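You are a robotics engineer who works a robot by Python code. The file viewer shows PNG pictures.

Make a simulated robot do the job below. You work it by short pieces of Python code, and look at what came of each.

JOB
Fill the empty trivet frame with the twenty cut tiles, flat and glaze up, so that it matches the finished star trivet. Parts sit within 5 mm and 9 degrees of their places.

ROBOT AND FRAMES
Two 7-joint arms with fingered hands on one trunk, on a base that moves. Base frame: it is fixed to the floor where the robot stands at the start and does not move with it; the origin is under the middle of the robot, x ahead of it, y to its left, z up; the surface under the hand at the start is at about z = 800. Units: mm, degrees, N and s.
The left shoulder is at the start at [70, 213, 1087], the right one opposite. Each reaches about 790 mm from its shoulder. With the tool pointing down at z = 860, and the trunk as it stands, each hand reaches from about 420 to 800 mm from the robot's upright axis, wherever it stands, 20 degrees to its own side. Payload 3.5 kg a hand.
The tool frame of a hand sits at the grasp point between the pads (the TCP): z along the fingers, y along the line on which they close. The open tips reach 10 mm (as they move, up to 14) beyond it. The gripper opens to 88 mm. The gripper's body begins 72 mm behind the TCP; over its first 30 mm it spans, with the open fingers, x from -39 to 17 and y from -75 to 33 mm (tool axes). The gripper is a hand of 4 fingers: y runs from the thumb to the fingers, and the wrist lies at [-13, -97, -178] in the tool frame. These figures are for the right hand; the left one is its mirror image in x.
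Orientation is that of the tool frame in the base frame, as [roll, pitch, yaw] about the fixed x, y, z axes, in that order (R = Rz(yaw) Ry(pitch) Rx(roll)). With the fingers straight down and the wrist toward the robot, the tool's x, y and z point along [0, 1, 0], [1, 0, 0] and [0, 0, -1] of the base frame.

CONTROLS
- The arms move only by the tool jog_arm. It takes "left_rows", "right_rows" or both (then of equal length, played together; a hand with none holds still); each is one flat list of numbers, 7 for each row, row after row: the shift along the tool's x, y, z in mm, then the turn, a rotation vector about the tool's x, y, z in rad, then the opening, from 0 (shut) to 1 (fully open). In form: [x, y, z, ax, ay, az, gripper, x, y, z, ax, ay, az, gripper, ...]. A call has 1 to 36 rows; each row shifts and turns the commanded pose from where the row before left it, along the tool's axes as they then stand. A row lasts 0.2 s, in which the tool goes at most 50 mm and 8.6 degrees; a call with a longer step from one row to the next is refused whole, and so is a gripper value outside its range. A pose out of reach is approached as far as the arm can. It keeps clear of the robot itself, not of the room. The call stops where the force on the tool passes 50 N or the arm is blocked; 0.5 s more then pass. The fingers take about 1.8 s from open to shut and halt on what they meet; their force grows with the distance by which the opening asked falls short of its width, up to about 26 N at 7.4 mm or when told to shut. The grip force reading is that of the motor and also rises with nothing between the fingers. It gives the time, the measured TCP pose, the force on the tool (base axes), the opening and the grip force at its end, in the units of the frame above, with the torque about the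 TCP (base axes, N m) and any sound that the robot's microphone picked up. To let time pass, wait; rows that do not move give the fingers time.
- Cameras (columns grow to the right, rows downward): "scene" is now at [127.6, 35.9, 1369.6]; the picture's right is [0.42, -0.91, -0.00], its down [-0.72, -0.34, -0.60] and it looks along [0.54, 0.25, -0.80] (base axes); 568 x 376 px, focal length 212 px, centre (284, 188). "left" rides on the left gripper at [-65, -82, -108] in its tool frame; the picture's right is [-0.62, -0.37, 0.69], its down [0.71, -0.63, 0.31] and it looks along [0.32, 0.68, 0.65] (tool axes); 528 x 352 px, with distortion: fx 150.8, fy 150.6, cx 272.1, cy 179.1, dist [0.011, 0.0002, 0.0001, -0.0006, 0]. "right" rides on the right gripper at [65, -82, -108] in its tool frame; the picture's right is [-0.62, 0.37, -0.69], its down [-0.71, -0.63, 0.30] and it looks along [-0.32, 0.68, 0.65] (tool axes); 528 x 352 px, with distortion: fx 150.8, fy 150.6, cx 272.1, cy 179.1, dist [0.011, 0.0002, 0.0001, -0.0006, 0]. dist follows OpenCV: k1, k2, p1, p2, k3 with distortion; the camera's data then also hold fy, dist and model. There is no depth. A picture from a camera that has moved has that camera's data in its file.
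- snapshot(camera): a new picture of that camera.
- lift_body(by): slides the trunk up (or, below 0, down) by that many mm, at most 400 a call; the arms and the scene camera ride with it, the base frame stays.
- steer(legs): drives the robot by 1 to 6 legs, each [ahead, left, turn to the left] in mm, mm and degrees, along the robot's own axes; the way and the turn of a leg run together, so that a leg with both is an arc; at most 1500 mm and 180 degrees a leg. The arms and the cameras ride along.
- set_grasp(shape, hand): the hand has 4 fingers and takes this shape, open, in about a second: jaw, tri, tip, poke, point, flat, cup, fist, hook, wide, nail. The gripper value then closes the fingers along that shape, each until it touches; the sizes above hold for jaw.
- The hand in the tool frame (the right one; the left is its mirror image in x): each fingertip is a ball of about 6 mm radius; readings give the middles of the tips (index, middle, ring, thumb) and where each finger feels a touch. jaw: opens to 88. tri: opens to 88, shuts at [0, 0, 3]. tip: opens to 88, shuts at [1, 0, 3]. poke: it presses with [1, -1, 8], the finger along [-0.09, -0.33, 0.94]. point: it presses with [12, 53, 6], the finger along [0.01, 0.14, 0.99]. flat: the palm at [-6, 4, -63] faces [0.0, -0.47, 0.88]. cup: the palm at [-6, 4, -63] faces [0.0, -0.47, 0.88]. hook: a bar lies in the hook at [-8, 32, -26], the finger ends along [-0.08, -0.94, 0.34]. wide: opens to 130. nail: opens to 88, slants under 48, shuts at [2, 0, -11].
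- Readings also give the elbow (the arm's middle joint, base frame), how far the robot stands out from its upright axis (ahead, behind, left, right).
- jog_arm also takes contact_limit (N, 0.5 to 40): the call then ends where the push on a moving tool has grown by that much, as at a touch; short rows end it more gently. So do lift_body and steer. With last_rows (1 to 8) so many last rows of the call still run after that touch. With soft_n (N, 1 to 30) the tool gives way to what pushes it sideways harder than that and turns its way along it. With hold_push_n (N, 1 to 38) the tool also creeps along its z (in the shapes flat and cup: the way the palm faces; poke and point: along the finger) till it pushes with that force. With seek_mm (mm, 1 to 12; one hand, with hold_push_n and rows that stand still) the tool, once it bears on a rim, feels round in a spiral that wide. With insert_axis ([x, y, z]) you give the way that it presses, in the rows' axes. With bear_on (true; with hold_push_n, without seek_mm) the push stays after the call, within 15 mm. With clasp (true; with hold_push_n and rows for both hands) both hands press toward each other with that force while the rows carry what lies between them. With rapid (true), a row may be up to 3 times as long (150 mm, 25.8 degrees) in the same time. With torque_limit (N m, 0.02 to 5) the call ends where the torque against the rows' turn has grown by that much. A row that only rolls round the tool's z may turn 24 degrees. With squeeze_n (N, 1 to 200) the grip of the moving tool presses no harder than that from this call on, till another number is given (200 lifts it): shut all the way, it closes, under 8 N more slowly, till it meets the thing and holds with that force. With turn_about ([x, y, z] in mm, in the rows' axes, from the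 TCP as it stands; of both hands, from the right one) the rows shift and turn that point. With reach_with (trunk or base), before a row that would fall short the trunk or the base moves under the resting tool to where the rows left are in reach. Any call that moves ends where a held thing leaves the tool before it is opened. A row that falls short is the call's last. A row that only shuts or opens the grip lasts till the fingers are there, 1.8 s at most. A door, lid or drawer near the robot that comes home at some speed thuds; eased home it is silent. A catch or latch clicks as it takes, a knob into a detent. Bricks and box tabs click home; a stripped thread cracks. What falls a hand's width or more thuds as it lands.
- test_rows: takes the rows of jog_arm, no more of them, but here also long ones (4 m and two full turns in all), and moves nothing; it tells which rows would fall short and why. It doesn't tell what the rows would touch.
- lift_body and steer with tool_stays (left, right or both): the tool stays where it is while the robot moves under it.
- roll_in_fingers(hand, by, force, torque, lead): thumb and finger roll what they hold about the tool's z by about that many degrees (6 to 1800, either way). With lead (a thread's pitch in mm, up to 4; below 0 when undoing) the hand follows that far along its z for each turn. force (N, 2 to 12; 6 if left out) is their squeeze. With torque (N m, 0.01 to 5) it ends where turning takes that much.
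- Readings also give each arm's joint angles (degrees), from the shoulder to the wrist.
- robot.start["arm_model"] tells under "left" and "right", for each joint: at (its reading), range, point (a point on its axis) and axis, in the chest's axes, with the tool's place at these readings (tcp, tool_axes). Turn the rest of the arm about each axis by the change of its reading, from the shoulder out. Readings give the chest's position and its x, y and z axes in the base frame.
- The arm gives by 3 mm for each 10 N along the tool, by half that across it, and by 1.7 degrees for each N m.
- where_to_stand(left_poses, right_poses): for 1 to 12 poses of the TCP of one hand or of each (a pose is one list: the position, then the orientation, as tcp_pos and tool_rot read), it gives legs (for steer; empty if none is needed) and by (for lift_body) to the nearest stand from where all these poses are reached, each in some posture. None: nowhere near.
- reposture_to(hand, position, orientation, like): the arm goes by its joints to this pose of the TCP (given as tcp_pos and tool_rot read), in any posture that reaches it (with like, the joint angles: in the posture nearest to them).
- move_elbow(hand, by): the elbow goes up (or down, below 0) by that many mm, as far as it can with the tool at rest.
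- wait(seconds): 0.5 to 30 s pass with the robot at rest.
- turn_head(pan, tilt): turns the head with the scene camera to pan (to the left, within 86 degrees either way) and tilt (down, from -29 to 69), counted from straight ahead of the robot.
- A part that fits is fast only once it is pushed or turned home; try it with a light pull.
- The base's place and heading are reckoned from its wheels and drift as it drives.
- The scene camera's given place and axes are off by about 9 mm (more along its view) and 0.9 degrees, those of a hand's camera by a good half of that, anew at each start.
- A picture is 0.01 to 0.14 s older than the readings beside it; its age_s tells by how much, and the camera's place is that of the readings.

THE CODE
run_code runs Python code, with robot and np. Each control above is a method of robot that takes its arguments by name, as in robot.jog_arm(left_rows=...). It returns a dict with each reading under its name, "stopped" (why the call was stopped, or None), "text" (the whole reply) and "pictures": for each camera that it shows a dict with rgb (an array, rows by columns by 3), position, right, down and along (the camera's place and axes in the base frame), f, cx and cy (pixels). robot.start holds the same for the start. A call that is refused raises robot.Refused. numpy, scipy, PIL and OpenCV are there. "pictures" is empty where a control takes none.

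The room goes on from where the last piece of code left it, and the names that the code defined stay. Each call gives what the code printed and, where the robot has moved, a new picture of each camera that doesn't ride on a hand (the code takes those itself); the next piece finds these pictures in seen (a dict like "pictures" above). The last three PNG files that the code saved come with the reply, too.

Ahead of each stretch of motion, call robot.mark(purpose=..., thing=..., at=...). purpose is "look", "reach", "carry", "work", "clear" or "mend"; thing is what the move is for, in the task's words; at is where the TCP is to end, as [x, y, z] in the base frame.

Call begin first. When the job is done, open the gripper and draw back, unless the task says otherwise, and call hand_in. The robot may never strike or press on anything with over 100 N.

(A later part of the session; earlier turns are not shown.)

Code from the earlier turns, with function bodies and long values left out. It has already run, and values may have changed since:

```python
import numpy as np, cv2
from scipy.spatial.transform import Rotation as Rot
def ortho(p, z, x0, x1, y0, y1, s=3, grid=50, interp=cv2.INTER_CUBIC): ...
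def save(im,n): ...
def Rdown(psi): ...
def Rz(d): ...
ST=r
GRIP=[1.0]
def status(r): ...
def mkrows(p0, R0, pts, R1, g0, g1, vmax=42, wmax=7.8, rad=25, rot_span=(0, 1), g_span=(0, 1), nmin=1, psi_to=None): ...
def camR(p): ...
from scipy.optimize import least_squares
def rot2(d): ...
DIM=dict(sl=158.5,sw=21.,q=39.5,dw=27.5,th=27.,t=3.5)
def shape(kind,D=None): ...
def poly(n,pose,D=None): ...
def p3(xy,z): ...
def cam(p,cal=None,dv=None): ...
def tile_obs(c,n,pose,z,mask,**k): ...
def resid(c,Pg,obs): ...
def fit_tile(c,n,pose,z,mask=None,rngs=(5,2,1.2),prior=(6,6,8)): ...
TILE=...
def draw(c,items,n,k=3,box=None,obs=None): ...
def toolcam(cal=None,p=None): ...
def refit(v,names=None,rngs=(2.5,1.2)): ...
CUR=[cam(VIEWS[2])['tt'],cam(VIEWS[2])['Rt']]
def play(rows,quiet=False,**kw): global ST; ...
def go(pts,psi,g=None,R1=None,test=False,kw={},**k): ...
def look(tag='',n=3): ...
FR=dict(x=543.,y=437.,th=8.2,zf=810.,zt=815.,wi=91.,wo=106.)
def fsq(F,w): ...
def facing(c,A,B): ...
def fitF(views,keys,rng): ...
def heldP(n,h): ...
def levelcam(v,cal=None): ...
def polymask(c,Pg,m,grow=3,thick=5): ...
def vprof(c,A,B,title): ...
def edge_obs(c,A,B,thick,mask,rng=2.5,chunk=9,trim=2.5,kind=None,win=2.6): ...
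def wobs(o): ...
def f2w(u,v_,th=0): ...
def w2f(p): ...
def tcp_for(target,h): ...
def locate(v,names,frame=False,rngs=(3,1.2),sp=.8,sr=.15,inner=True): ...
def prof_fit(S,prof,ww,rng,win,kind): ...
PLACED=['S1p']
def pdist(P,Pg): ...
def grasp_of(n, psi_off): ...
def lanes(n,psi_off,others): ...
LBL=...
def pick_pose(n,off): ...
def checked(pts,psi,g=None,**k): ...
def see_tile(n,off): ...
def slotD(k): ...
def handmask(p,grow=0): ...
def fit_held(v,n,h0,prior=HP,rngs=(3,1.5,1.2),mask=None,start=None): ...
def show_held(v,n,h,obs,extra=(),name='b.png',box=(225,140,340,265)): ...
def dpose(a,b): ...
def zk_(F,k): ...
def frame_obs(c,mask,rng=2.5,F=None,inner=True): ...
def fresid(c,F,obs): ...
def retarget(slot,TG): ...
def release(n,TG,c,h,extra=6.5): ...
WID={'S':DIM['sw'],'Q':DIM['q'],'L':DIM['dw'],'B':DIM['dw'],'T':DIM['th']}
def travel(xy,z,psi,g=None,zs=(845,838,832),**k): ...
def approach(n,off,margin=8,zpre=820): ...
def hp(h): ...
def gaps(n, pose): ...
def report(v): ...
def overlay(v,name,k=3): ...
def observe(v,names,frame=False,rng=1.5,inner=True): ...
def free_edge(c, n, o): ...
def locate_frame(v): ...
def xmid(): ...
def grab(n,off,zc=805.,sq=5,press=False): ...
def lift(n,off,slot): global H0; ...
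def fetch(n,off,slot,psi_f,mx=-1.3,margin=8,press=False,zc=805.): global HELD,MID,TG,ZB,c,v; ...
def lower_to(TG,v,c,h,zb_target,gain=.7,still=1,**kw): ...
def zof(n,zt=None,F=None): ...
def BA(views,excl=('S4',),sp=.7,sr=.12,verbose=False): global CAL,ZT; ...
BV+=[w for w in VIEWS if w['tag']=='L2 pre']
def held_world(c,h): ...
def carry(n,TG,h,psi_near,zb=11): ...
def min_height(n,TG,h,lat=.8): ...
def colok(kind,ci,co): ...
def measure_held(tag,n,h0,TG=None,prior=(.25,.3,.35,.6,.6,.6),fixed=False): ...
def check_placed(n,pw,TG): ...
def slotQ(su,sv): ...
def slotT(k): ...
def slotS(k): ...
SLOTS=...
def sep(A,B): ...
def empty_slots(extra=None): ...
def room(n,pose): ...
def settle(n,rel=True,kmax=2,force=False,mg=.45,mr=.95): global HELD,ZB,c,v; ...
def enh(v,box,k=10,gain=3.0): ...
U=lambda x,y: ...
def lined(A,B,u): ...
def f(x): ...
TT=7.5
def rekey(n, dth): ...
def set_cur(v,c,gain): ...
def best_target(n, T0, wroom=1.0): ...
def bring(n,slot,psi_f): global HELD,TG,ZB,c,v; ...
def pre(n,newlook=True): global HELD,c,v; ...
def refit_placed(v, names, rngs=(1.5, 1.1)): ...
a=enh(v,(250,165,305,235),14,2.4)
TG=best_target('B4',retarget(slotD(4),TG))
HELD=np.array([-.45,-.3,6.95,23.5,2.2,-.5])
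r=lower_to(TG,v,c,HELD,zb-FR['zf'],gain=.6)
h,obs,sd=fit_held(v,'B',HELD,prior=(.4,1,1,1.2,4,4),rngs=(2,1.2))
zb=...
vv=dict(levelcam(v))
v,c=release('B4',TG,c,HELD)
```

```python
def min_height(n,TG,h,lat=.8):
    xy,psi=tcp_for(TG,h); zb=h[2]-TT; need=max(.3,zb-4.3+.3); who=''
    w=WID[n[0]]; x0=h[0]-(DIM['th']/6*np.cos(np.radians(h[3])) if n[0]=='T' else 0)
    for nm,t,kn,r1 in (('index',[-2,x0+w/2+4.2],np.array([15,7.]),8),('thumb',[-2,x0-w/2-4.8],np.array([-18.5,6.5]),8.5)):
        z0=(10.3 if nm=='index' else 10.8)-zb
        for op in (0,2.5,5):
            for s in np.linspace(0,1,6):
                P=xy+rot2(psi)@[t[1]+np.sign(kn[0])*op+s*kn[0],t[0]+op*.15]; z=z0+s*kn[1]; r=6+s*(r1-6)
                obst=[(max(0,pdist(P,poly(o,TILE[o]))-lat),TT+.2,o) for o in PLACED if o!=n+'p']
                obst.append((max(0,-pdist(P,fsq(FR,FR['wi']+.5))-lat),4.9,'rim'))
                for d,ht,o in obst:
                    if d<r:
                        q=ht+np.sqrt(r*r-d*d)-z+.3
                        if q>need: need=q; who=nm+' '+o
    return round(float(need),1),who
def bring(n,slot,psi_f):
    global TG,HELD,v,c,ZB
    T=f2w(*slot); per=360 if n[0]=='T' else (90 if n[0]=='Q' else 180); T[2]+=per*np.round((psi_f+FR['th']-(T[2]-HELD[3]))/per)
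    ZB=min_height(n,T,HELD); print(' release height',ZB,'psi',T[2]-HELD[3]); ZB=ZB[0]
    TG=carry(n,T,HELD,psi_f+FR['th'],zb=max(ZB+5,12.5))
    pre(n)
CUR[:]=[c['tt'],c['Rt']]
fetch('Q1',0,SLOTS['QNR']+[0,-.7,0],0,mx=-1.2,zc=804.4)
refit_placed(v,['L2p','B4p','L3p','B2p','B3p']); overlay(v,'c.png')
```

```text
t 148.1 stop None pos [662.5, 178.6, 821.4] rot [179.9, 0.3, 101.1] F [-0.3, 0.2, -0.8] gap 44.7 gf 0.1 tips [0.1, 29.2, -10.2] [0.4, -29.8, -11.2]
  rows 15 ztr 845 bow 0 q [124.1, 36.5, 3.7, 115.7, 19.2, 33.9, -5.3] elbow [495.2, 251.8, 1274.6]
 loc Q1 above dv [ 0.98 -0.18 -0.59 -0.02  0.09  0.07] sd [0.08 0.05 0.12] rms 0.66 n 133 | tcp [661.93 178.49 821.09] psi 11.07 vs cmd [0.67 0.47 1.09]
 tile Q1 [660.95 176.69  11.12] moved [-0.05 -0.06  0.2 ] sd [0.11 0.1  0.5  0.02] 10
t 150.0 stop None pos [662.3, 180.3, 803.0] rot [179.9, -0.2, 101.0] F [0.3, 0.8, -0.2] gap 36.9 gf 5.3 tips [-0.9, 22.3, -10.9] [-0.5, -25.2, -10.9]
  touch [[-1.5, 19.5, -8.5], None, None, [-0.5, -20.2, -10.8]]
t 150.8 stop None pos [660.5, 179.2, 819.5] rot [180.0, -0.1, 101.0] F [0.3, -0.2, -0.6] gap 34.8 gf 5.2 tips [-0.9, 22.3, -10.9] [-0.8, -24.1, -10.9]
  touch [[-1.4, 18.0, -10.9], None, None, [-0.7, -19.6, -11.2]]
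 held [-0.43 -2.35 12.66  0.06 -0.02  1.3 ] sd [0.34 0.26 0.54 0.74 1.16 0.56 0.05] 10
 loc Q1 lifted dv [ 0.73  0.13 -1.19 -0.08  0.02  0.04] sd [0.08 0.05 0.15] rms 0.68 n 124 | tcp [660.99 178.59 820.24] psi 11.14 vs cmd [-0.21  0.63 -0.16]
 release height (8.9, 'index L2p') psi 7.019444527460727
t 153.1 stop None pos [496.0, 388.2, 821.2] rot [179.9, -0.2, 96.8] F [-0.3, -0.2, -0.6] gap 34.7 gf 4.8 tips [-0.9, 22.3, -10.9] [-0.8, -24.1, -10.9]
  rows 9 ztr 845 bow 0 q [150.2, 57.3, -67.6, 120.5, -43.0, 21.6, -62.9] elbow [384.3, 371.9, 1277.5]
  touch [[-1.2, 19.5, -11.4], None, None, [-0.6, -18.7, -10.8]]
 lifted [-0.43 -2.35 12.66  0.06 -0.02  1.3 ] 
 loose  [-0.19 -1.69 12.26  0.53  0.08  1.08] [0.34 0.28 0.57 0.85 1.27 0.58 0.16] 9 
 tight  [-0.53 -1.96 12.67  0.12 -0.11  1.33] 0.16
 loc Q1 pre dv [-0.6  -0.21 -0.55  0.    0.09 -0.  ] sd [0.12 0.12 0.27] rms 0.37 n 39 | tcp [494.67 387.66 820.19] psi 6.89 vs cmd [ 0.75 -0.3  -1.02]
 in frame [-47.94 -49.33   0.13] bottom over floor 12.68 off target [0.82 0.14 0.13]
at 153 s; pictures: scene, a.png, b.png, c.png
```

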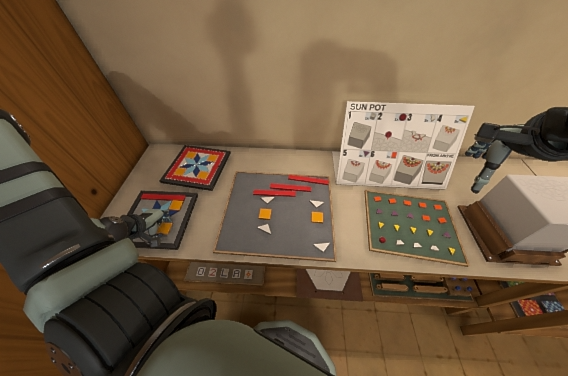

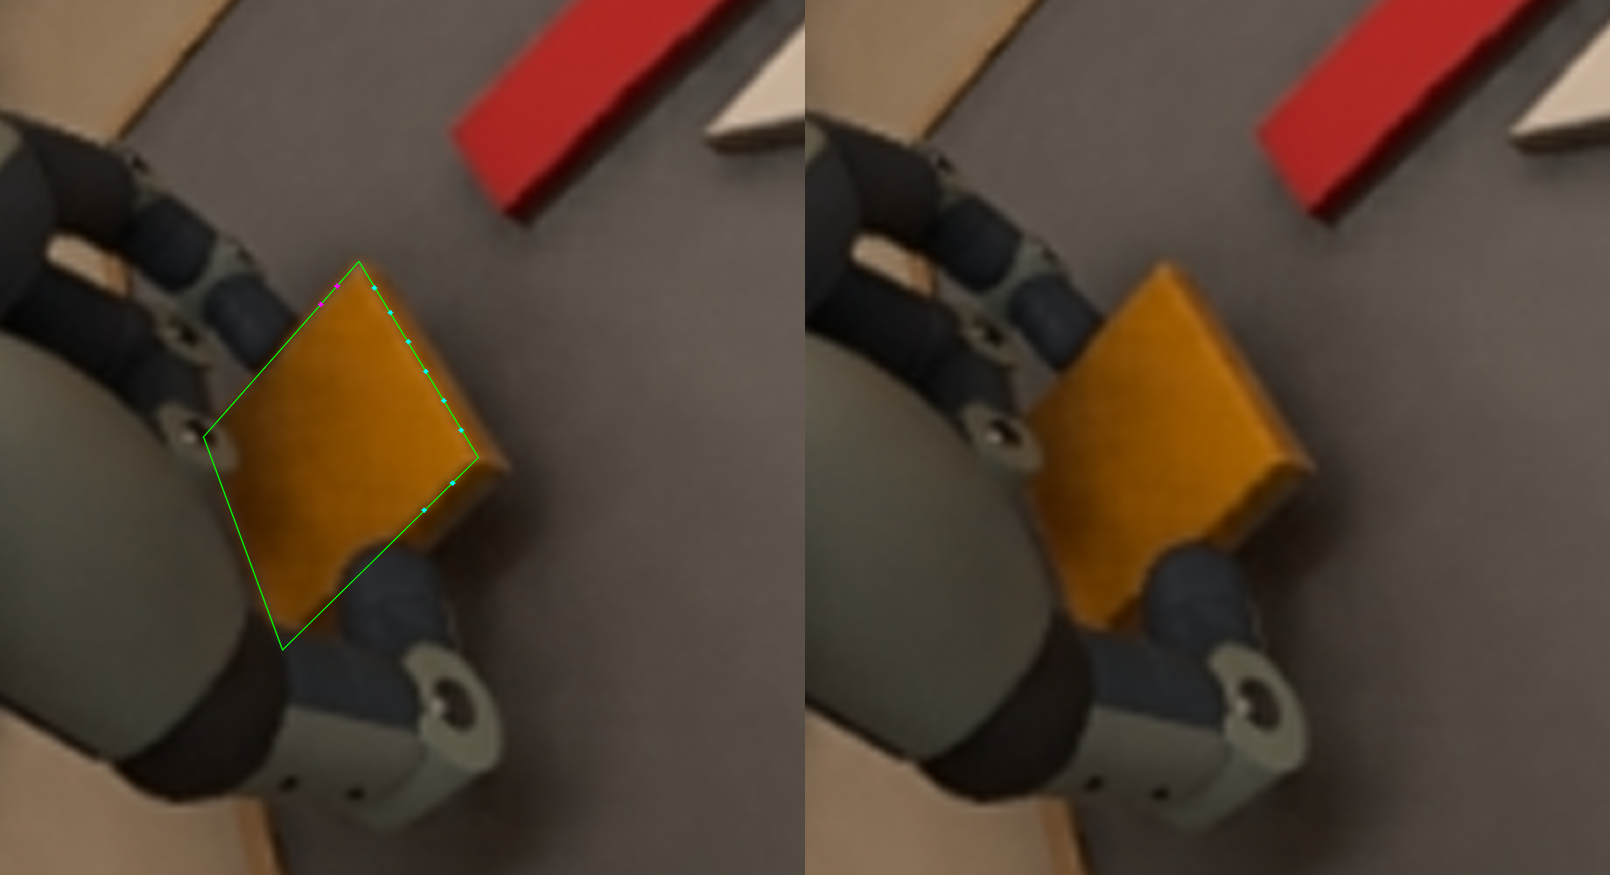

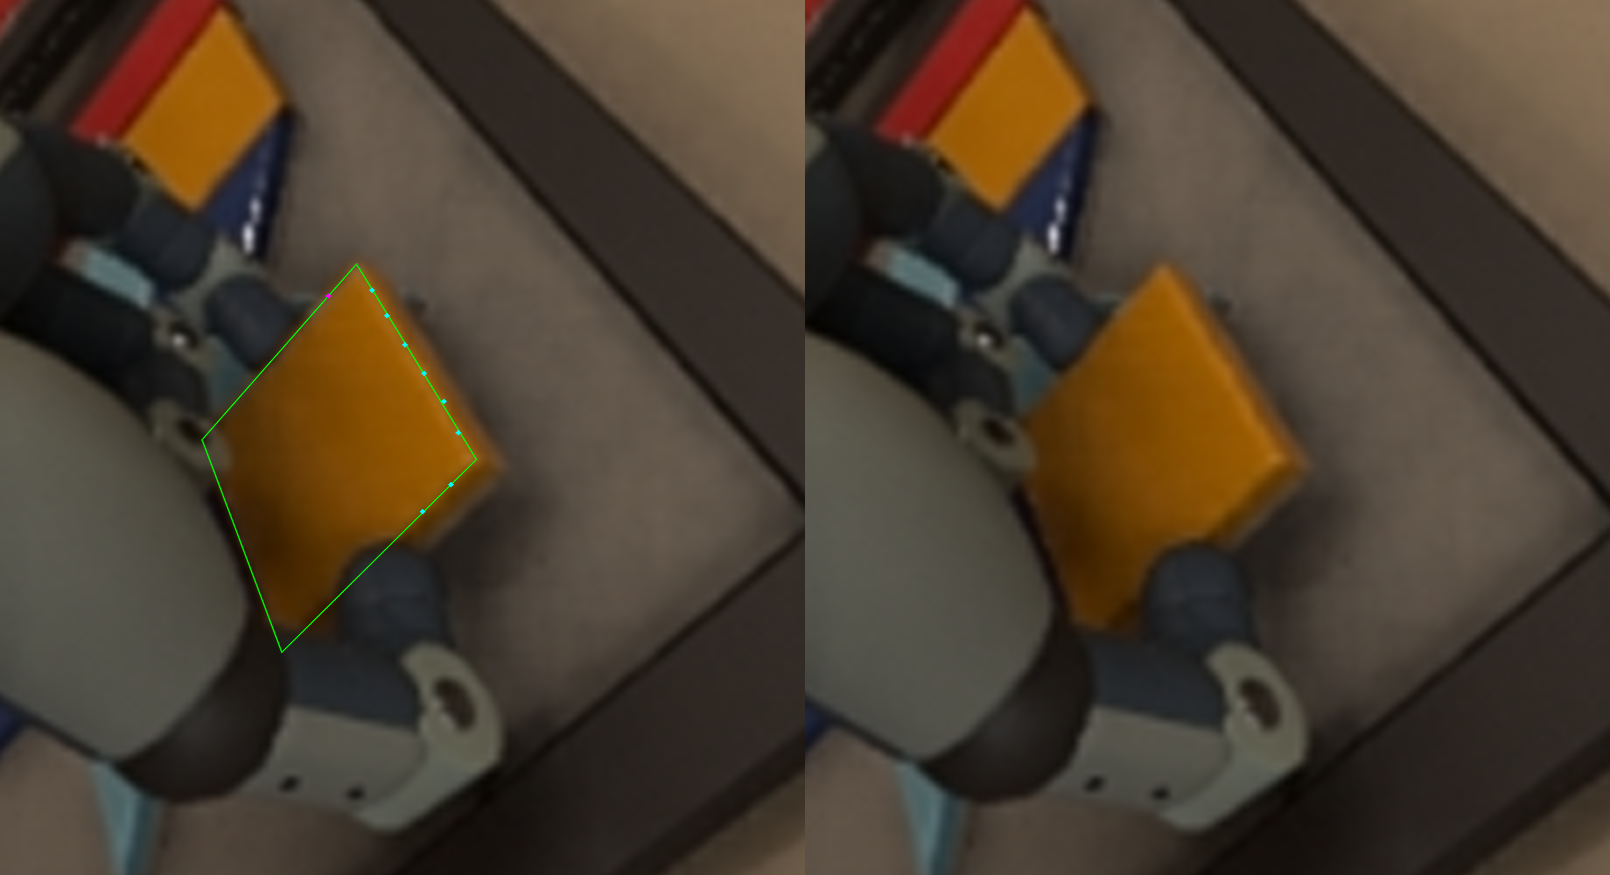

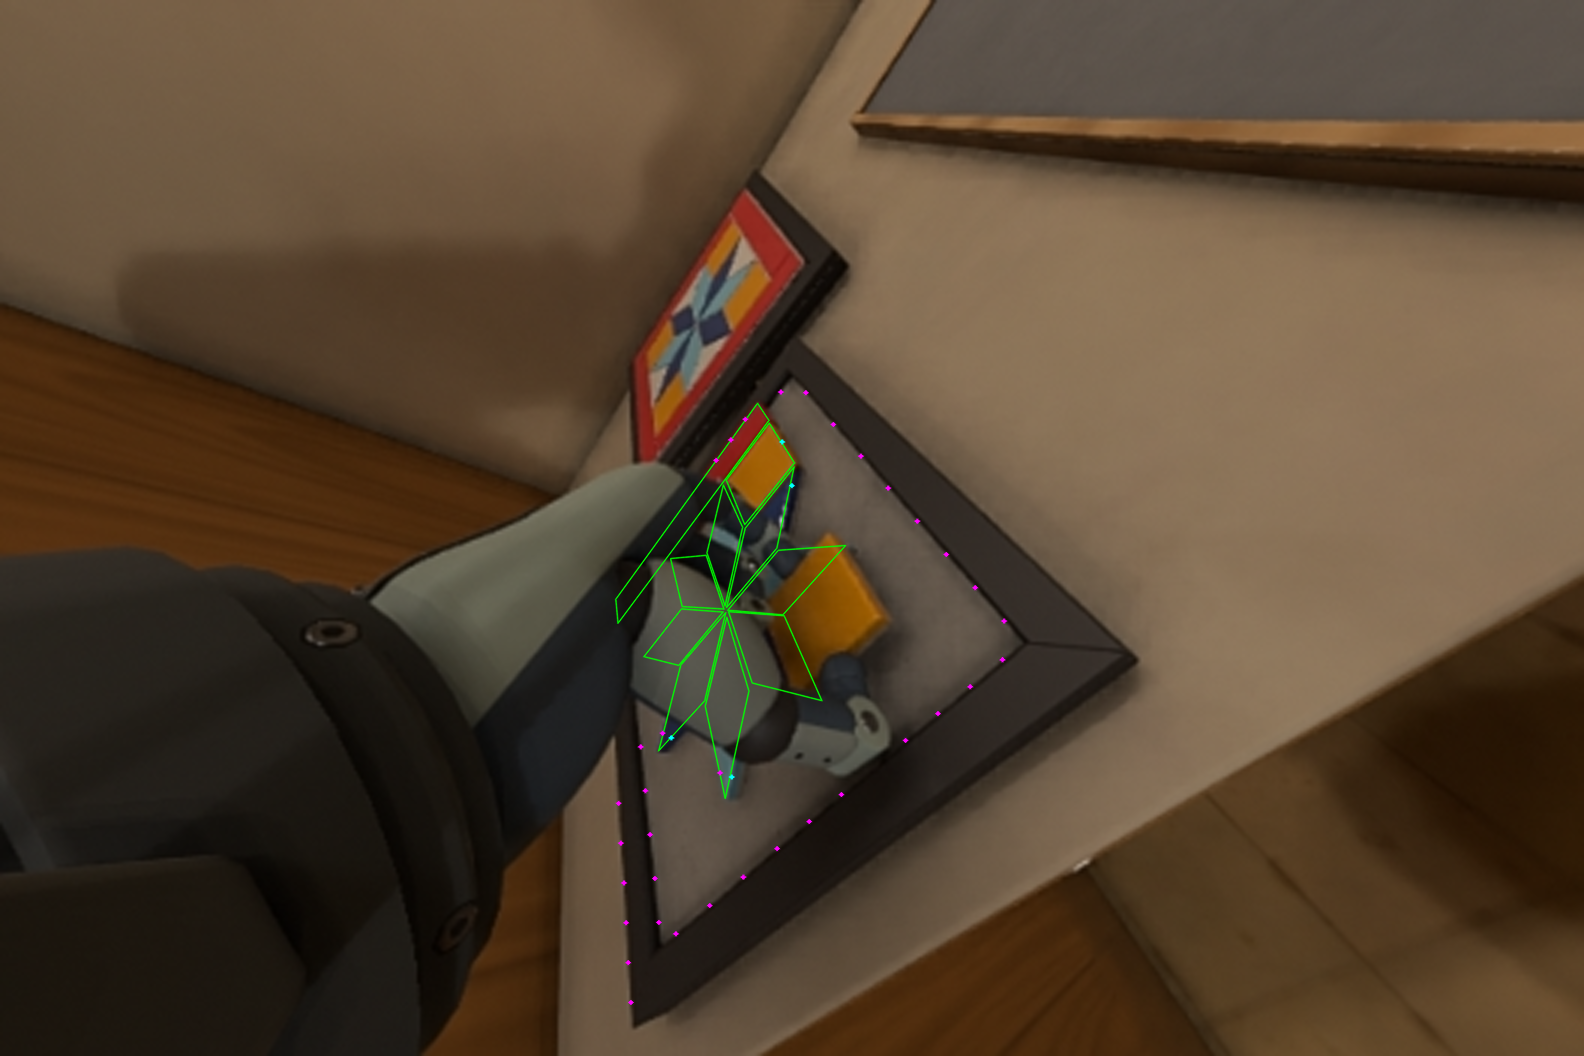

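```python
import inspect
print(gaps('Q1',TG),room('Q1',TG))
TG=best_target('Q1',TG)
print(w2f(TG))
```

```text
{'L2p': 2.2, 'B4p': 0.8} {'Ss2': 2.1, 'Ss3': 1.4}
 target shift [-0.02 -0.4   0.05] gaps {'L2p': 2.3, 'B4p': 1.2} room {'Ss2': 2.1, 'Ss3': 1.0}
[-48.7786232  -49.86222862   0.05200248]
at 153 s; pictures: none, as the robot has not moved
```

```python
TG=f2w(-48.78,-49.6,0.05); print(gaps('Q1',TG),room('Q1',TG))
robot.mark(purpose='carry',thing=LBL['Q'],at=[float(TG[0]),float(TG[1]),816.])
ok=settle('Q1',mg=.6); print(ok)
```

```text
{'L2p': 2.3, 'B4p': 0.9} {'Ss2': 2.1, 'Ss3': 1.2}
 release height 8.7 index L2p
t 153.5 stop None pos [493.6, 388.5, 815.9] rot [179.9, -0.2, 96.8] F [-0.3, 0.0, 0.1] gap 34.7 gf 4.9 tips [-0.9, 22.3, -10.9] [-0.8, -24.1, -10.9]
 loc Q1 low dv [-0.39 -0.38 -0.56 -0.01  0.05  0.05] sd [0.12 0.12 0.26] rms 0.45 n 40 | tcp [493.1  387.44 817.59] psi 6.95 vs cmd [-0.77  0.15  0.78]
 held [-0.37 -1.85 12.43  0.38  0.01  1.2 ] chg [-0.02 -0.09 -0.11  0.19]  rms 0.15 9 in frame [-49.52 -49.38   0.25] bottom over floor 10.05 ('off target', array([-0.74,  0.22,  0.2 ]))
  gaps {'L2p': 3.1, 'B4p': 0.8} room {'Ss2': 1.2, 'Ss3': 1.4}
t 155.1 stop None pos [494.3, 388.3, 817.6] rot [179.9, -0.2, 96.8] F [0.8, 0.0, -0.1] gap 44.0 gf 0.0 tips [0.2, 29.0, -10.3] [0.8, -29.0, -11.2]
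 loc Q1 released dv [-0.3  -0.21 -0.3   0.01  0.06  0.02] sd [0.13 0.12 0.26] rms 0.4 n 39 | tcp [493.73 386.91 817.77] psi 6.94 vs cmd [ 0.63 -0.53  0.18]
 placed Q1p [-49.19 -48.24  -0.35] off target [-0.41  1.36 -0.4 ] vs held [ 0.33  1.14 -0.6 ] sd [0.43 0.21 0.84 0.25] 7
  gaps {'L2p': 2.5, 'B4p': -0.6} room {'Tt2': 2.4, 'Ss2': 1.5, 'Ss3': 2.5}
True
at 155 s; pictures: scene, b.png, c.png
```

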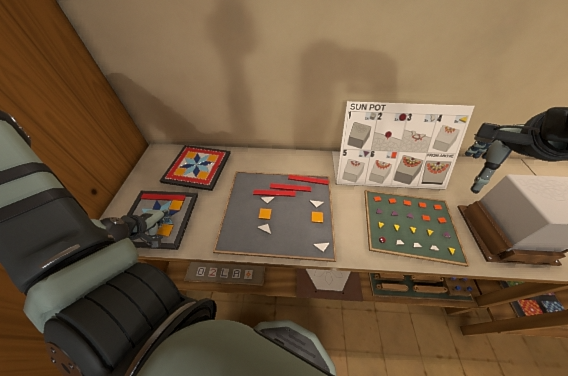

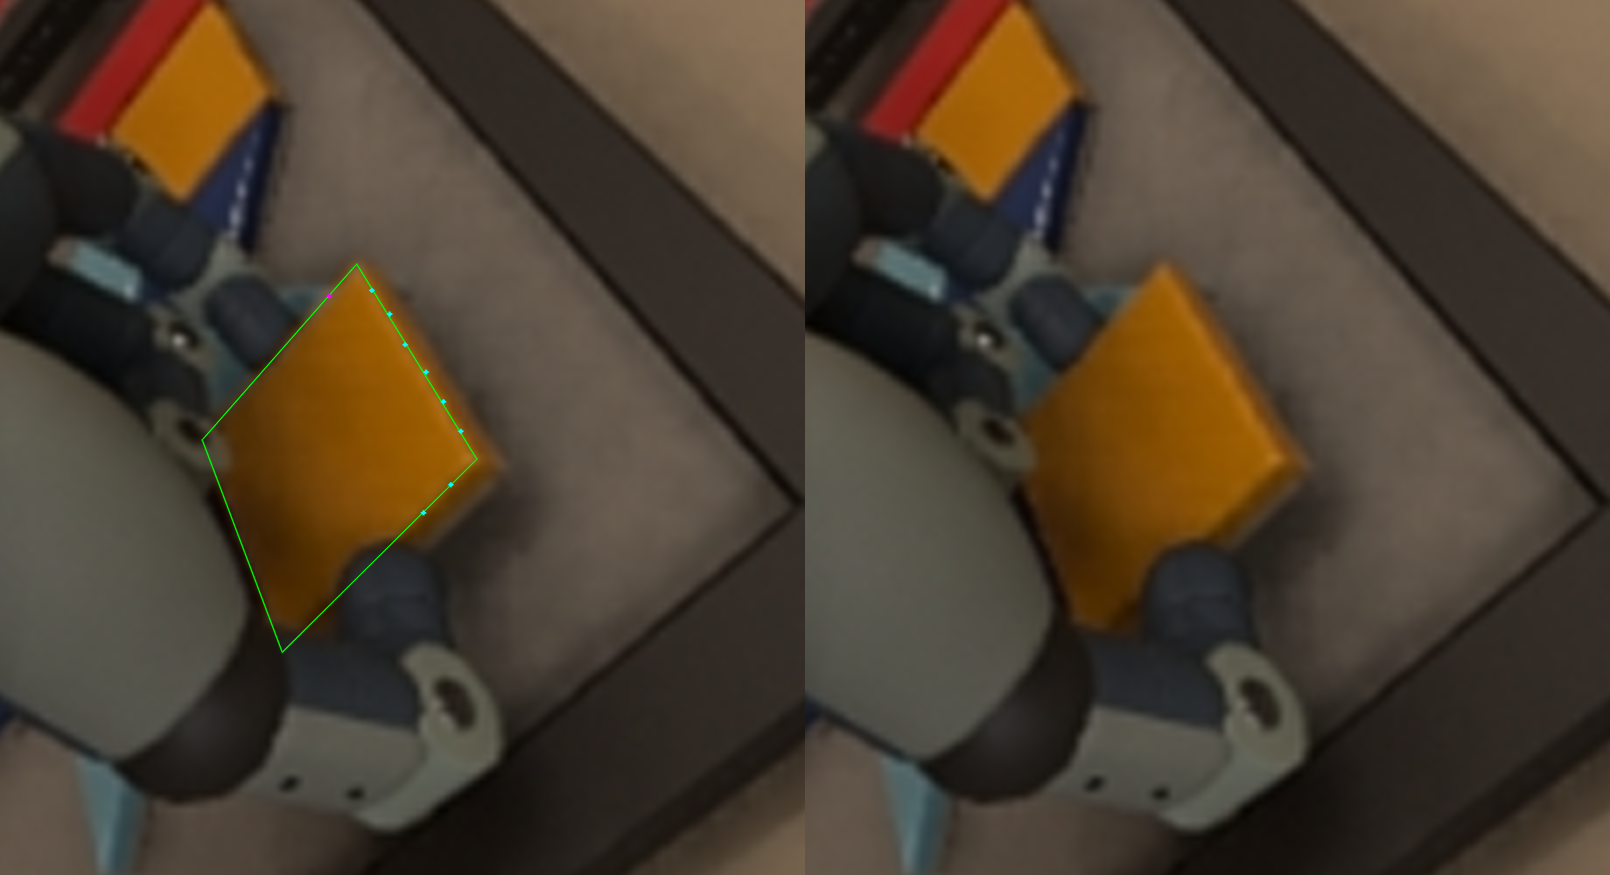

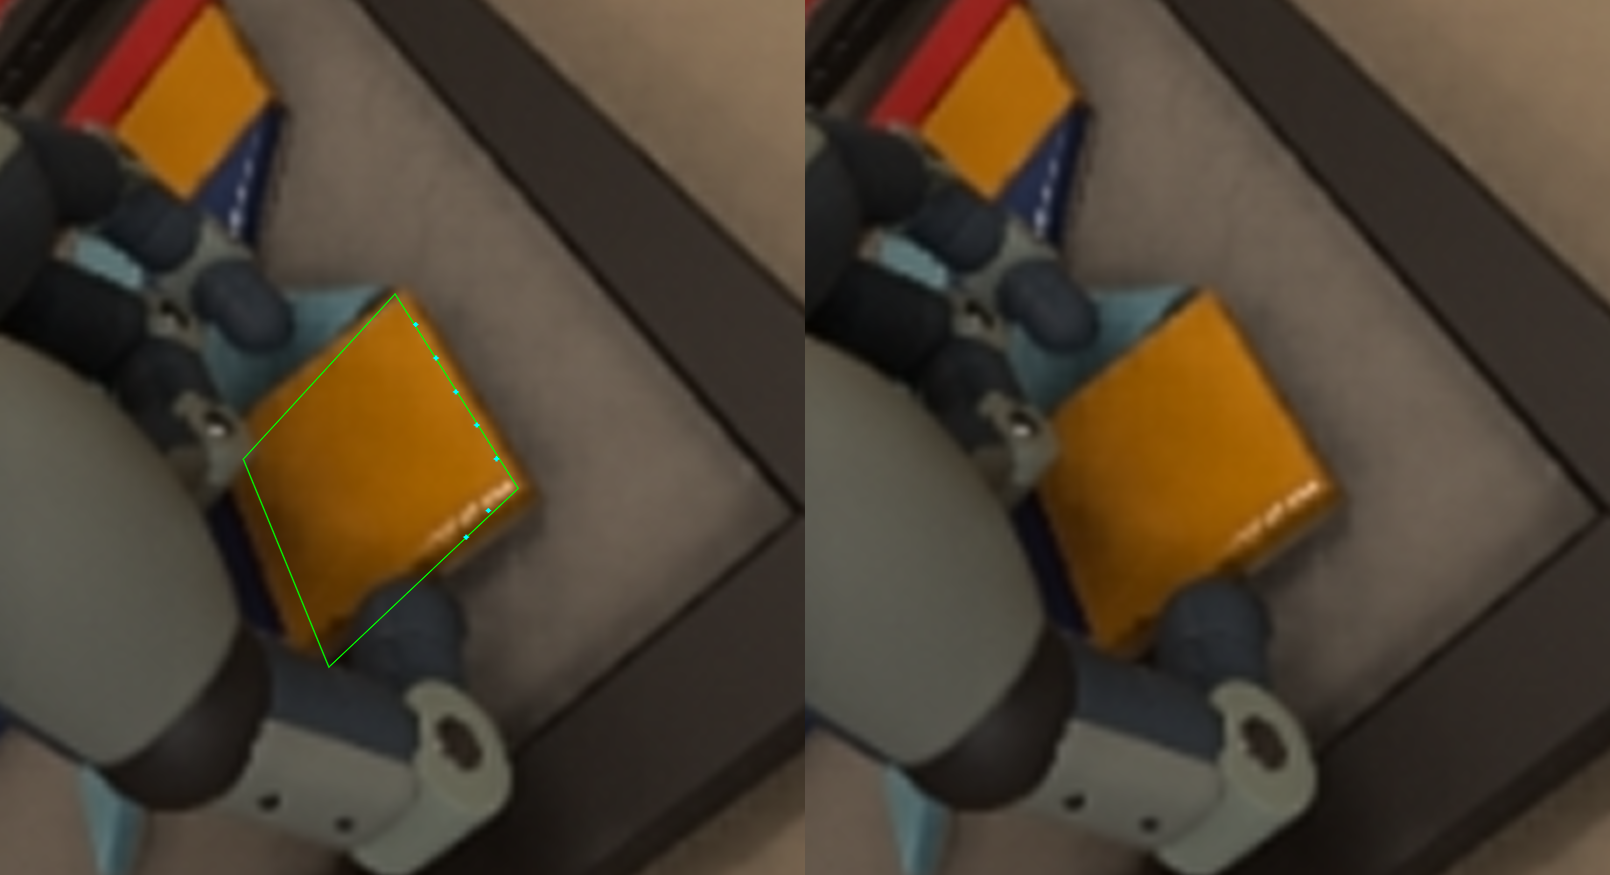

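```python
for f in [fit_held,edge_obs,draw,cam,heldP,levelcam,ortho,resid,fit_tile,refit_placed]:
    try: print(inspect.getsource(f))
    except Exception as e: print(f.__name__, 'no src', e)
vv=look('Q1 tilted',n=8); vv['dv']=v['dv']; cc=cam(vv)
a=draw(cc,[],None,10,(225,150,330,260)); save(enh(a),'a.png')
```

```text
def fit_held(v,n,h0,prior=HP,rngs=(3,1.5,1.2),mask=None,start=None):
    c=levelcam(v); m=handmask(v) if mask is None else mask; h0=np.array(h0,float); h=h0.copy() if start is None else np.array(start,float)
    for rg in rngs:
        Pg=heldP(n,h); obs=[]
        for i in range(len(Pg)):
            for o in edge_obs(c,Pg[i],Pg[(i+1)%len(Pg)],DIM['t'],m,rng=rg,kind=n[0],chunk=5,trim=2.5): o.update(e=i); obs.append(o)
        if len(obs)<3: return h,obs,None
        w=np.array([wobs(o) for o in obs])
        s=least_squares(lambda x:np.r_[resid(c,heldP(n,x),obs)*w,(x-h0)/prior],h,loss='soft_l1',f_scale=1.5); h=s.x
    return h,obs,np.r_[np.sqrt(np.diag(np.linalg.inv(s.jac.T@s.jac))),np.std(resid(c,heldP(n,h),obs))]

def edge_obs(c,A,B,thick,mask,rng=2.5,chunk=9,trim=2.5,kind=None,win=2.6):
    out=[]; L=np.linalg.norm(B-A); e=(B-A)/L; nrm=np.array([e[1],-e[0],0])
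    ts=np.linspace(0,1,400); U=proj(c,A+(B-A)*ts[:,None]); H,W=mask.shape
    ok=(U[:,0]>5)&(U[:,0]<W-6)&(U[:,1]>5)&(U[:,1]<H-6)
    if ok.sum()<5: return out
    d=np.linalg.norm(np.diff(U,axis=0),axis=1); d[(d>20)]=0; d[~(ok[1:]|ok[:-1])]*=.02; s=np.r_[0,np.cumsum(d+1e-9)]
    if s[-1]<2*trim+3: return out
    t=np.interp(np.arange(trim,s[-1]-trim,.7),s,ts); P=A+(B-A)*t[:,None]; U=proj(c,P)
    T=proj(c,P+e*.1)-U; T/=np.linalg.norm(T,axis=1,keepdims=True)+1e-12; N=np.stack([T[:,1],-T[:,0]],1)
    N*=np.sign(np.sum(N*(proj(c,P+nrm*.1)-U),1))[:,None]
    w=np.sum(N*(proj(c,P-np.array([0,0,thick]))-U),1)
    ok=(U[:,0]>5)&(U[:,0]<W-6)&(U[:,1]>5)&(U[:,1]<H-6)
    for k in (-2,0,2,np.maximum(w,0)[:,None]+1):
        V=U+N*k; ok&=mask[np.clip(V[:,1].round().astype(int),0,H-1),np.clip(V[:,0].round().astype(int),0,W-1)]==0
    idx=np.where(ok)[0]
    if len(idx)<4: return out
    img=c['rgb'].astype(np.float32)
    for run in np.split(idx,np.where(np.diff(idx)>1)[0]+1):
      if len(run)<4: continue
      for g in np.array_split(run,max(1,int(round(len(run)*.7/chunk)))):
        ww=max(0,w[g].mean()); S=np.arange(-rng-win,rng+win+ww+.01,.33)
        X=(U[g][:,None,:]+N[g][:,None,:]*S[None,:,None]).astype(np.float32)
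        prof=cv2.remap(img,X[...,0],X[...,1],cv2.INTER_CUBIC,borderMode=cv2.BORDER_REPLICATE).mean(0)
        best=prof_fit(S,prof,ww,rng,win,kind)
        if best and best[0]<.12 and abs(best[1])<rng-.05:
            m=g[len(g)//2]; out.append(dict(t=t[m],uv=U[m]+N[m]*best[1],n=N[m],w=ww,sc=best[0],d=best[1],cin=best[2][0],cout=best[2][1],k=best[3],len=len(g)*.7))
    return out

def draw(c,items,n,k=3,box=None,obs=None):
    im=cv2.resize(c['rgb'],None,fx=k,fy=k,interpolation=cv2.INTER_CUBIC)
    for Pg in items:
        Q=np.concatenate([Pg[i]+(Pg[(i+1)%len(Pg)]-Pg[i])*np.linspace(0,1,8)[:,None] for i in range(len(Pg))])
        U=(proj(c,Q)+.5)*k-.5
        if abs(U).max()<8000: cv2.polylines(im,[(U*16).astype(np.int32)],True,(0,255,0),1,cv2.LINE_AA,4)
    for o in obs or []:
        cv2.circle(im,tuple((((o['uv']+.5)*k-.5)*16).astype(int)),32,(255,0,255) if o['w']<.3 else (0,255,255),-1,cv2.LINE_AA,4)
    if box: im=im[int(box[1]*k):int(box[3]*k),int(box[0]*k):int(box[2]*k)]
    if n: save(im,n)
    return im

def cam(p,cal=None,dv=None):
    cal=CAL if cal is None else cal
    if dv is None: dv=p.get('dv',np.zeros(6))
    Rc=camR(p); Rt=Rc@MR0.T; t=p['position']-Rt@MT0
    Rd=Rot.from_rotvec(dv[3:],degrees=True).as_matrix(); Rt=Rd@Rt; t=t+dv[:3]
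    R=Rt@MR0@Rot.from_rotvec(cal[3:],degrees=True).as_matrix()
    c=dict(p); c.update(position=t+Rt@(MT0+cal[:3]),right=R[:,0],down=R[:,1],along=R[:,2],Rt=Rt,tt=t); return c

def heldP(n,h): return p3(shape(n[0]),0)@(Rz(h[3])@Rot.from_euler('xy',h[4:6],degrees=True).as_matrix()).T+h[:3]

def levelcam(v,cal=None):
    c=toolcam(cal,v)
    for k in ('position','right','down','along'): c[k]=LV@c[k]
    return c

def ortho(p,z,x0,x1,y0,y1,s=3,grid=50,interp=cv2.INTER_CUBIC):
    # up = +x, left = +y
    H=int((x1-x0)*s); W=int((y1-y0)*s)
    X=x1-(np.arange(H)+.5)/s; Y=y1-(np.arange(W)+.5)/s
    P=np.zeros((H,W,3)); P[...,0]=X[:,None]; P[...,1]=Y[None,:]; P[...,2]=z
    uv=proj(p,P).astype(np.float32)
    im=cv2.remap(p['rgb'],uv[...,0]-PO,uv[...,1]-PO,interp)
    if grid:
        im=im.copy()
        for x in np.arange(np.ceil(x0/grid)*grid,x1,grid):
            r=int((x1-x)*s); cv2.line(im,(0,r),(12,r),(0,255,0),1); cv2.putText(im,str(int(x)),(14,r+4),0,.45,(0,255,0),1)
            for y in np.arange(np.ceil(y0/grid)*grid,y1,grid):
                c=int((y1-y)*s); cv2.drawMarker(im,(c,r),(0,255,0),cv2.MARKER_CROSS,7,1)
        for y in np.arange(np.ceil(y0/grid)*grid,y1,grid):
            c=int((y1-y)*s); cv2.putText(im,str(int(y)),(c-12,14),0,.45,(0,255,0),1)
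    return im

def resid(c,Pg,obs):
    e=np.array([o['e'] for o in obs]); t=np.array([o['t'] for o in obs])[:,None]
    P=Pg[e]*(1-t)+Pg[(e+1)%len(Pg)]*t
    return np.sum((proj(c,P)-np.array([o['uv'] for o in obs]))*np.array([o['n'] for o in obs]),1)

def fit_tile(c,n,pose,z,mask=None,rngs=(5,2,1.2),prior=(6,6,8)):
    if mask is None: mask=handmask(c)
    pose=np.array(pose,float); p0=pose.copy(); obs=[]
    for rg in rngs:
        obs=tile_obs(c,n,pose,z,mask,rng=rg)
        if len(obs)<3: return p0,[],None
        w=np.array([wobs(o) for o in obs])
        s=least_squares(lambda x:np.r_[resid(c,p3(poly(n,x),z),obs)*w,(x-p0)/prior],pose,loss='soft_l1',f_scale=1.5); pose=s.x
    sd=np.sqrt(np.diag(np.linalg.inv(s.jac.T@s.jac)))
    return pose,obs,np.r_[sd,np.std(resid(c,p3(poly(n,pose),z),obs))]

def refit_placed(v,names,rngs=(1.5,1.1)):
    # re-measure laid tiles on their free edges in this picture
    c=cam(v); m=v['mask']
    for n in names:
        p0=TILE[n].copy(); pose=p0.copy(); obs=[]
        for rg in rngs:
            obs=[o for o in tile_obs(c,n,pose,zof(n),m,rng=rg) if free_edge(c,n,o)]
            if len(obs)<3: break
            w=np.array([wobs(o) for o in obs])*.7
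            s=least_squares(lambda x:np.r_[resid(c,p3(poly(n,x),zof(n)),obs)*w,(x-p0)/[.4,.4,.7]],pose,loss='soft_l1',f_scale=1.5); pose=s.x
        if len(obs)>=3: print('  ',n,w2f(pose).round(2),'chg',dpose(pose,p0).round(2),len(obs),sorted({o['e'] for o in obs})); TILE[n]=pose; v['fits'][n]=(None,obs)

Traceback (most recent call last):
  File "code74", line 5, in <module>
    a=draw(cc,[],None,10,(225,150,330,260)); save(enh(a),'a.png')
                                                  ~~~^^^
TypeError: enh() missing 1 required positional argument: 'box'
at 155 s; pictures: none, as the robot has not moved
```

```python
def tiltP(n,x):
    # x: u,v,yaw,z(top centre over floor),roll(about u),pitch(about v) in the frame
    w=f2w(*x[:3]); R=Rz(FR['th'])@Rot.from_euler('xy',x[4:6],degrees=True).as_matrix()@Rz(x[2])
    return p3(shape(n[0]),0)@R.T+[w[0],w[1],FR['zf']+x[3]]
x0=np.array([-49.3,-50.3,0,11.2,11.2,0])
hm=handmask(vv); x=x0.copy()
for rg in (3,2,1.2):
    Pg=tiltP('Q',x); obs=[]
    for i in range(4):
        for o in edge_obs(cc,Pg[i],Pg[(i+1)%4],DIM['t'],hm,rng=rg,kind='Q',chunk=5): o.update(e=i); obs.append(o)
    w=np.array([wobs(o) for o in obs])
    s=least_squares(lambda y:np.r_[resid(cc,tiltP('Q',y),obs)*w,(y-x0)/[3,3,4,1,3,3]],x,loss='soft_l1'); x=s.x
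print(x.round(2),len(obs),np.std(resid(cc,tiltP('Q',x),obs)))
a=draw(cc,[tiltP('Q',x),p3(poly('B4p',TILE['B4p']),zof('B4p')),p3(poly('L2p',TILE['L2p']),zof('B4p'))],None,9,(235,150,325,260),obs)
b=draw(cc,[],None,9,(235,150,325,260)); b=(255*(b/255.)**.6).astype(np.uint8)
save(np.hstack([a,b]),'a.png')
```

```text
[-47.89 -48.05  -2.03   9.76  10.15  -0.4 ] 17 0.3773820450202393
at 155 s; pictures: a.png
```

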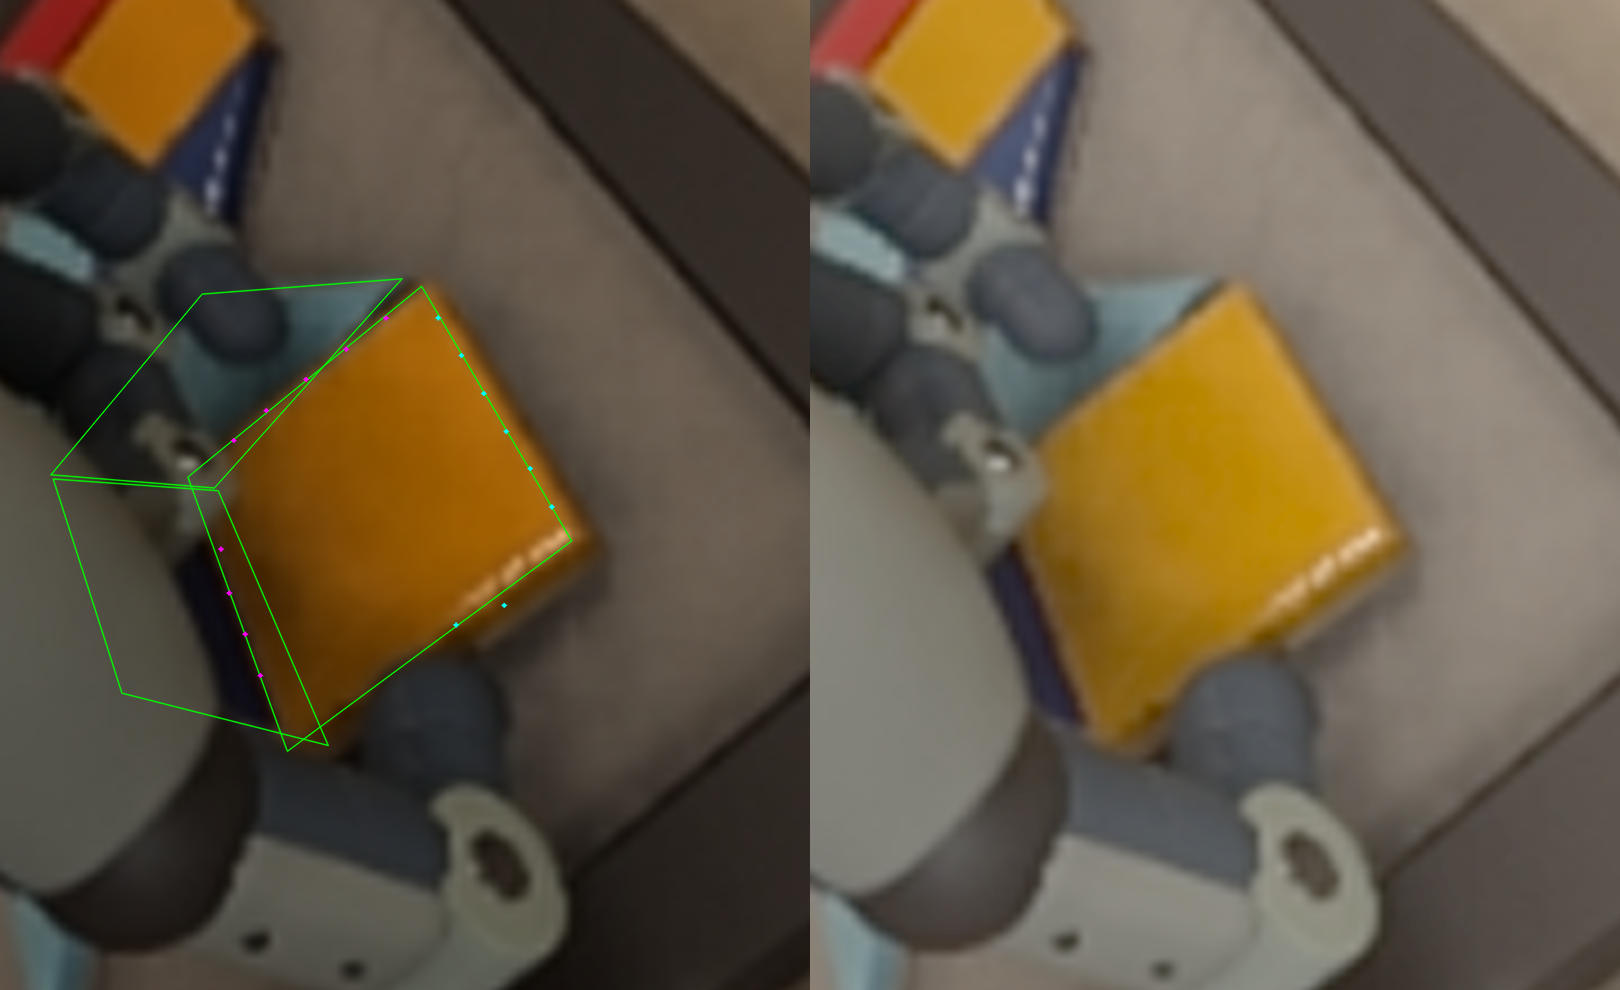

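```python
print(np.array(ST['left_fingertips']).round(1))
PLACED.remove('Q1p'); BV.pop()
c=cc; CUR[:]=[c['tt'],c['Rt']]; set_cur(v,c,.6)
p=f2w(-49,-18.5,0); z=FR['zf']+4.9
robot.mark(purpose='mend',thing=LBL['Q'],at=[float(p[0]),float(p[1]),float(z)])
rows=mkrows(CUR[0],CUR[1],[[p[0],p[1],z]],Rdown(FR['th']),GRIP[0],GRIP[0],vmax=14)
r=play(np.r_[rows,[[0,0,0,0,0,0,17/88]]*2]); print(r['left_touch'])
v=look('Q1 mend',n=5); v['mask']=polymask(cam(v),tiltP('Q',x),handmask(v),grow=3,thick=7); c=locate_frame(v)
print(w2f(np.r_[c['tt'][:2],7]),c['tt'][2]-FR['zf'])
a=draw(c,[tiltP('Q',x)]+[p3(poly(k,TILE[k]),zof(k)) for k in ('B4p','L2p','L3p')],None,7,(225,140,350,265))
b=draw(c,[],None,7,(225,140,350,265)); b=(255*(b/255.)**.6).astype(np.uint8)
save(np.hstack([a,b]),'a.png')
```

```text
[[  0.2  29.  -10.3]
 [  6.9  -3.2 -39.5]
 [ 21.2  -5.5 -48. ]
 [  0.8 -29.  -11.2]]
t 157.9 stop None pos [490.7, 417.5, 815.3] rot [179.9, -0.2, 96.8] F [0.4, 0.6, 0.1] gap 17.7 gf 0.2 tips [-1.7, 15.0, -10.1] [-2.0, -14.9, -12.0]
Traceback (most recent call last):
  File "code76", line 7, in <module>
    r=play(np.r_[rows,[[0,0,0,0,0,0,17/88]]*2]); print(r['left_touch'])
                                                       ~^^^^^^^^^^^^^^
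KeyError: 'left_touch'
at 158 s; pictures: scene
```

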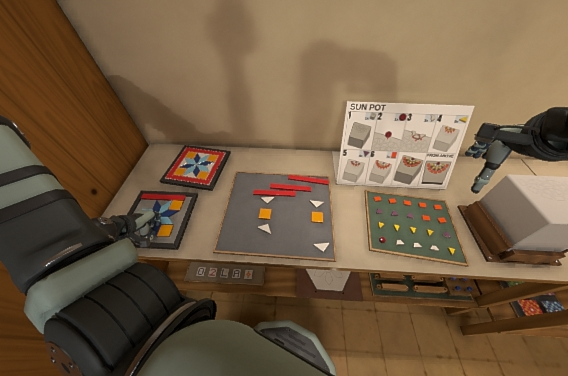

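```python
v=look('Q1 mend',n=5); v['mask']=polymask(cam(v),tiltP('Q',x),handmask(v),grow=3,thick=7); c=locate_frame(v)
print(w2f(np.r_[c['tt'][:2],7]),c['tt'][2]-FR['zf'])
a=draw(c,[tiltP('Q',x)]+[p3(poly(k,TILE[k]),zof(k)) for k in ('B4p','L2p','L3p')],None,7,(225,140,350,265))
b=draw(c,[],None,7,(225,140,350,265)); b=(255*(b/255.)**.6).astype(np.uint8)
save(np.hstack([a,b]),'a.png')
```

```text
loc Q1 mend dv [-1.21 -0.17 -1.13 -0.05  0.1   0.03] sd [0.11 0.05 0.17] rms 0.41 n 58 | tcp [489.88 416.45 815.93] psi 6.9 vs cmd [ 0.32  0.2  -1.44]
[-48.6625846  -18.34234837  -0.07842262] 3.460143528730441
at 158 s; pictures: a.png
```

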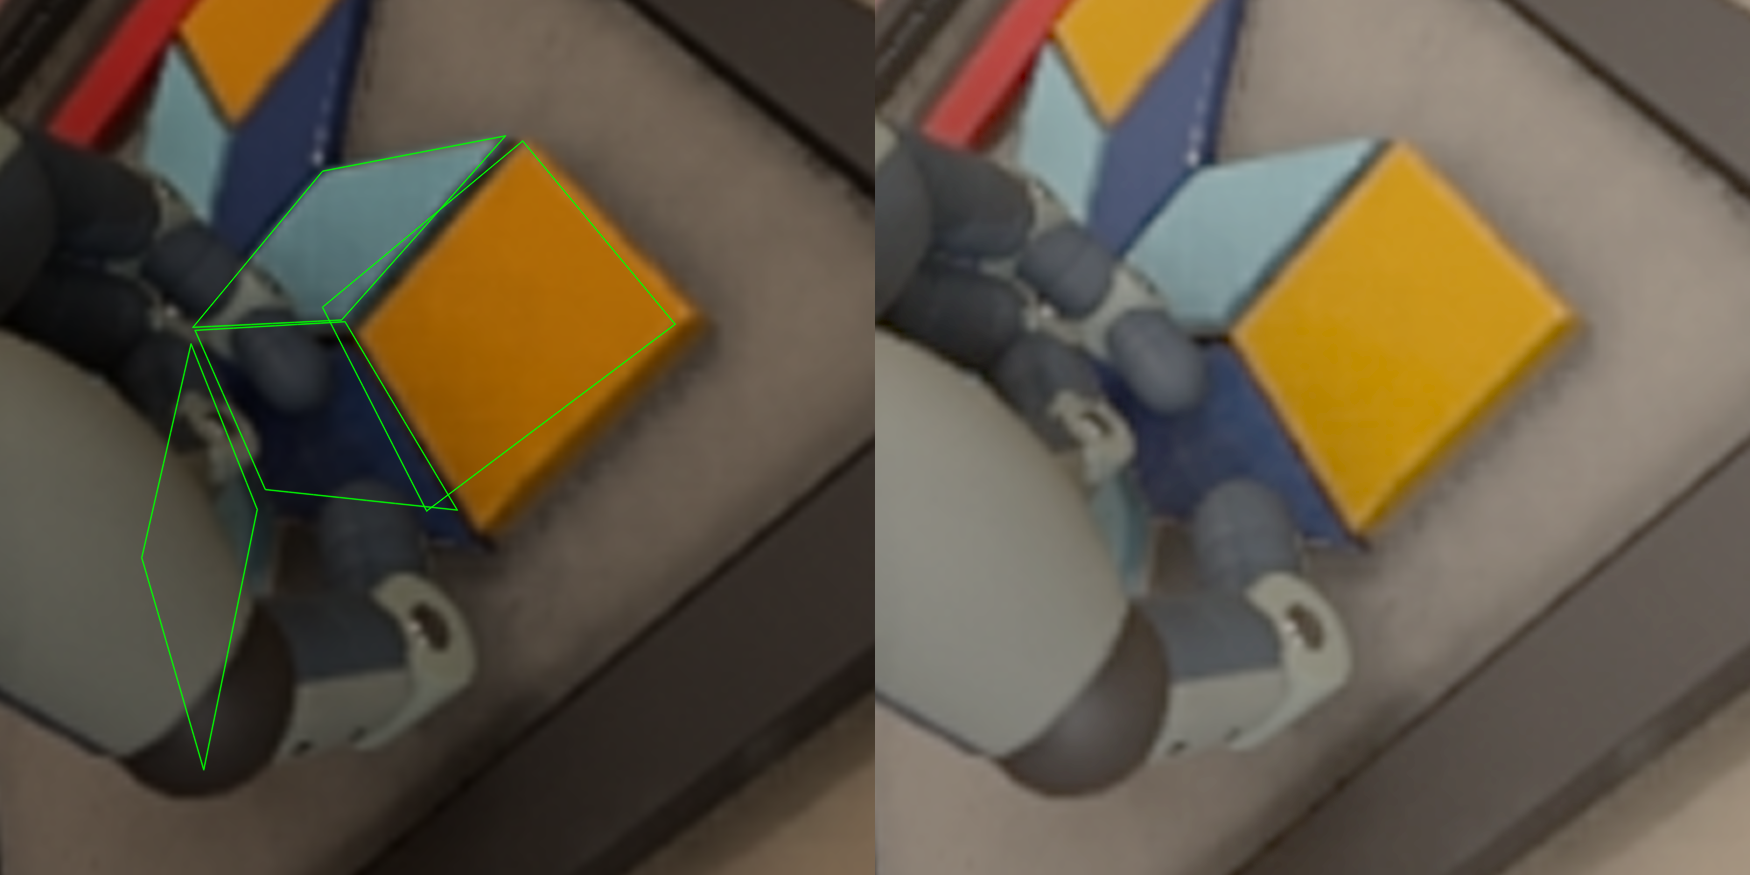

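```python
hm=handmask(v)
TILE['Q1p']=f2w(-49.5,-49.8,0)
pose,obs,sd=fit_tile(c,'Q1p',TILE['Q1p'],zof('Q1p'),hm,rngs=(3,2,1.2)); print(w2f(pose).round(2),sd.round(2),len(obs))
x0=np.r_[w2f(pose),7.5,0,0]; x=x0.copy(); w=np.array([wobs(o) for o in obs])
s=least_squares(lambda y:np.r_[resid(c,tiltP('Q',y),obs)*w,(y-x0)/[3,3,4,.5,3,3]],x,loss='soft_l1'); print(s.x.round(2))
TILE['Q1p']=pose
o1=ortho(c,zof('p'),445,560,350,490,s=8,grid=0)
o1=np.clip(255*(o1*1.8/255.)**.7,0,255).astype(np.uint8); o2=o1.copy()
def opoly(im,P,x1,y1,s,col=(0,255,0)):
    U=np.stack([(y1-P[:,1])*s-.5,(x1-P[:,0])*s-.5],1); cv2.polylines(im,[(U*16).astype(np.int32)],True,col,1,cv2.LINE_AA,4)
for k in PLACED+['Q1p']: opoly(o2,poly(k,TILE[k]),560,490,8)
save(o1,'a.png'); save(o2,'b.png')
```

```text
[-50.25 -49.31   1.53] [0.08 0.08 0.37 0.07] 14
[-50.05 -49.17   1.32   7.22  -0.54  -0.  ]
at 158 s; pictures: a.png, b.png
```

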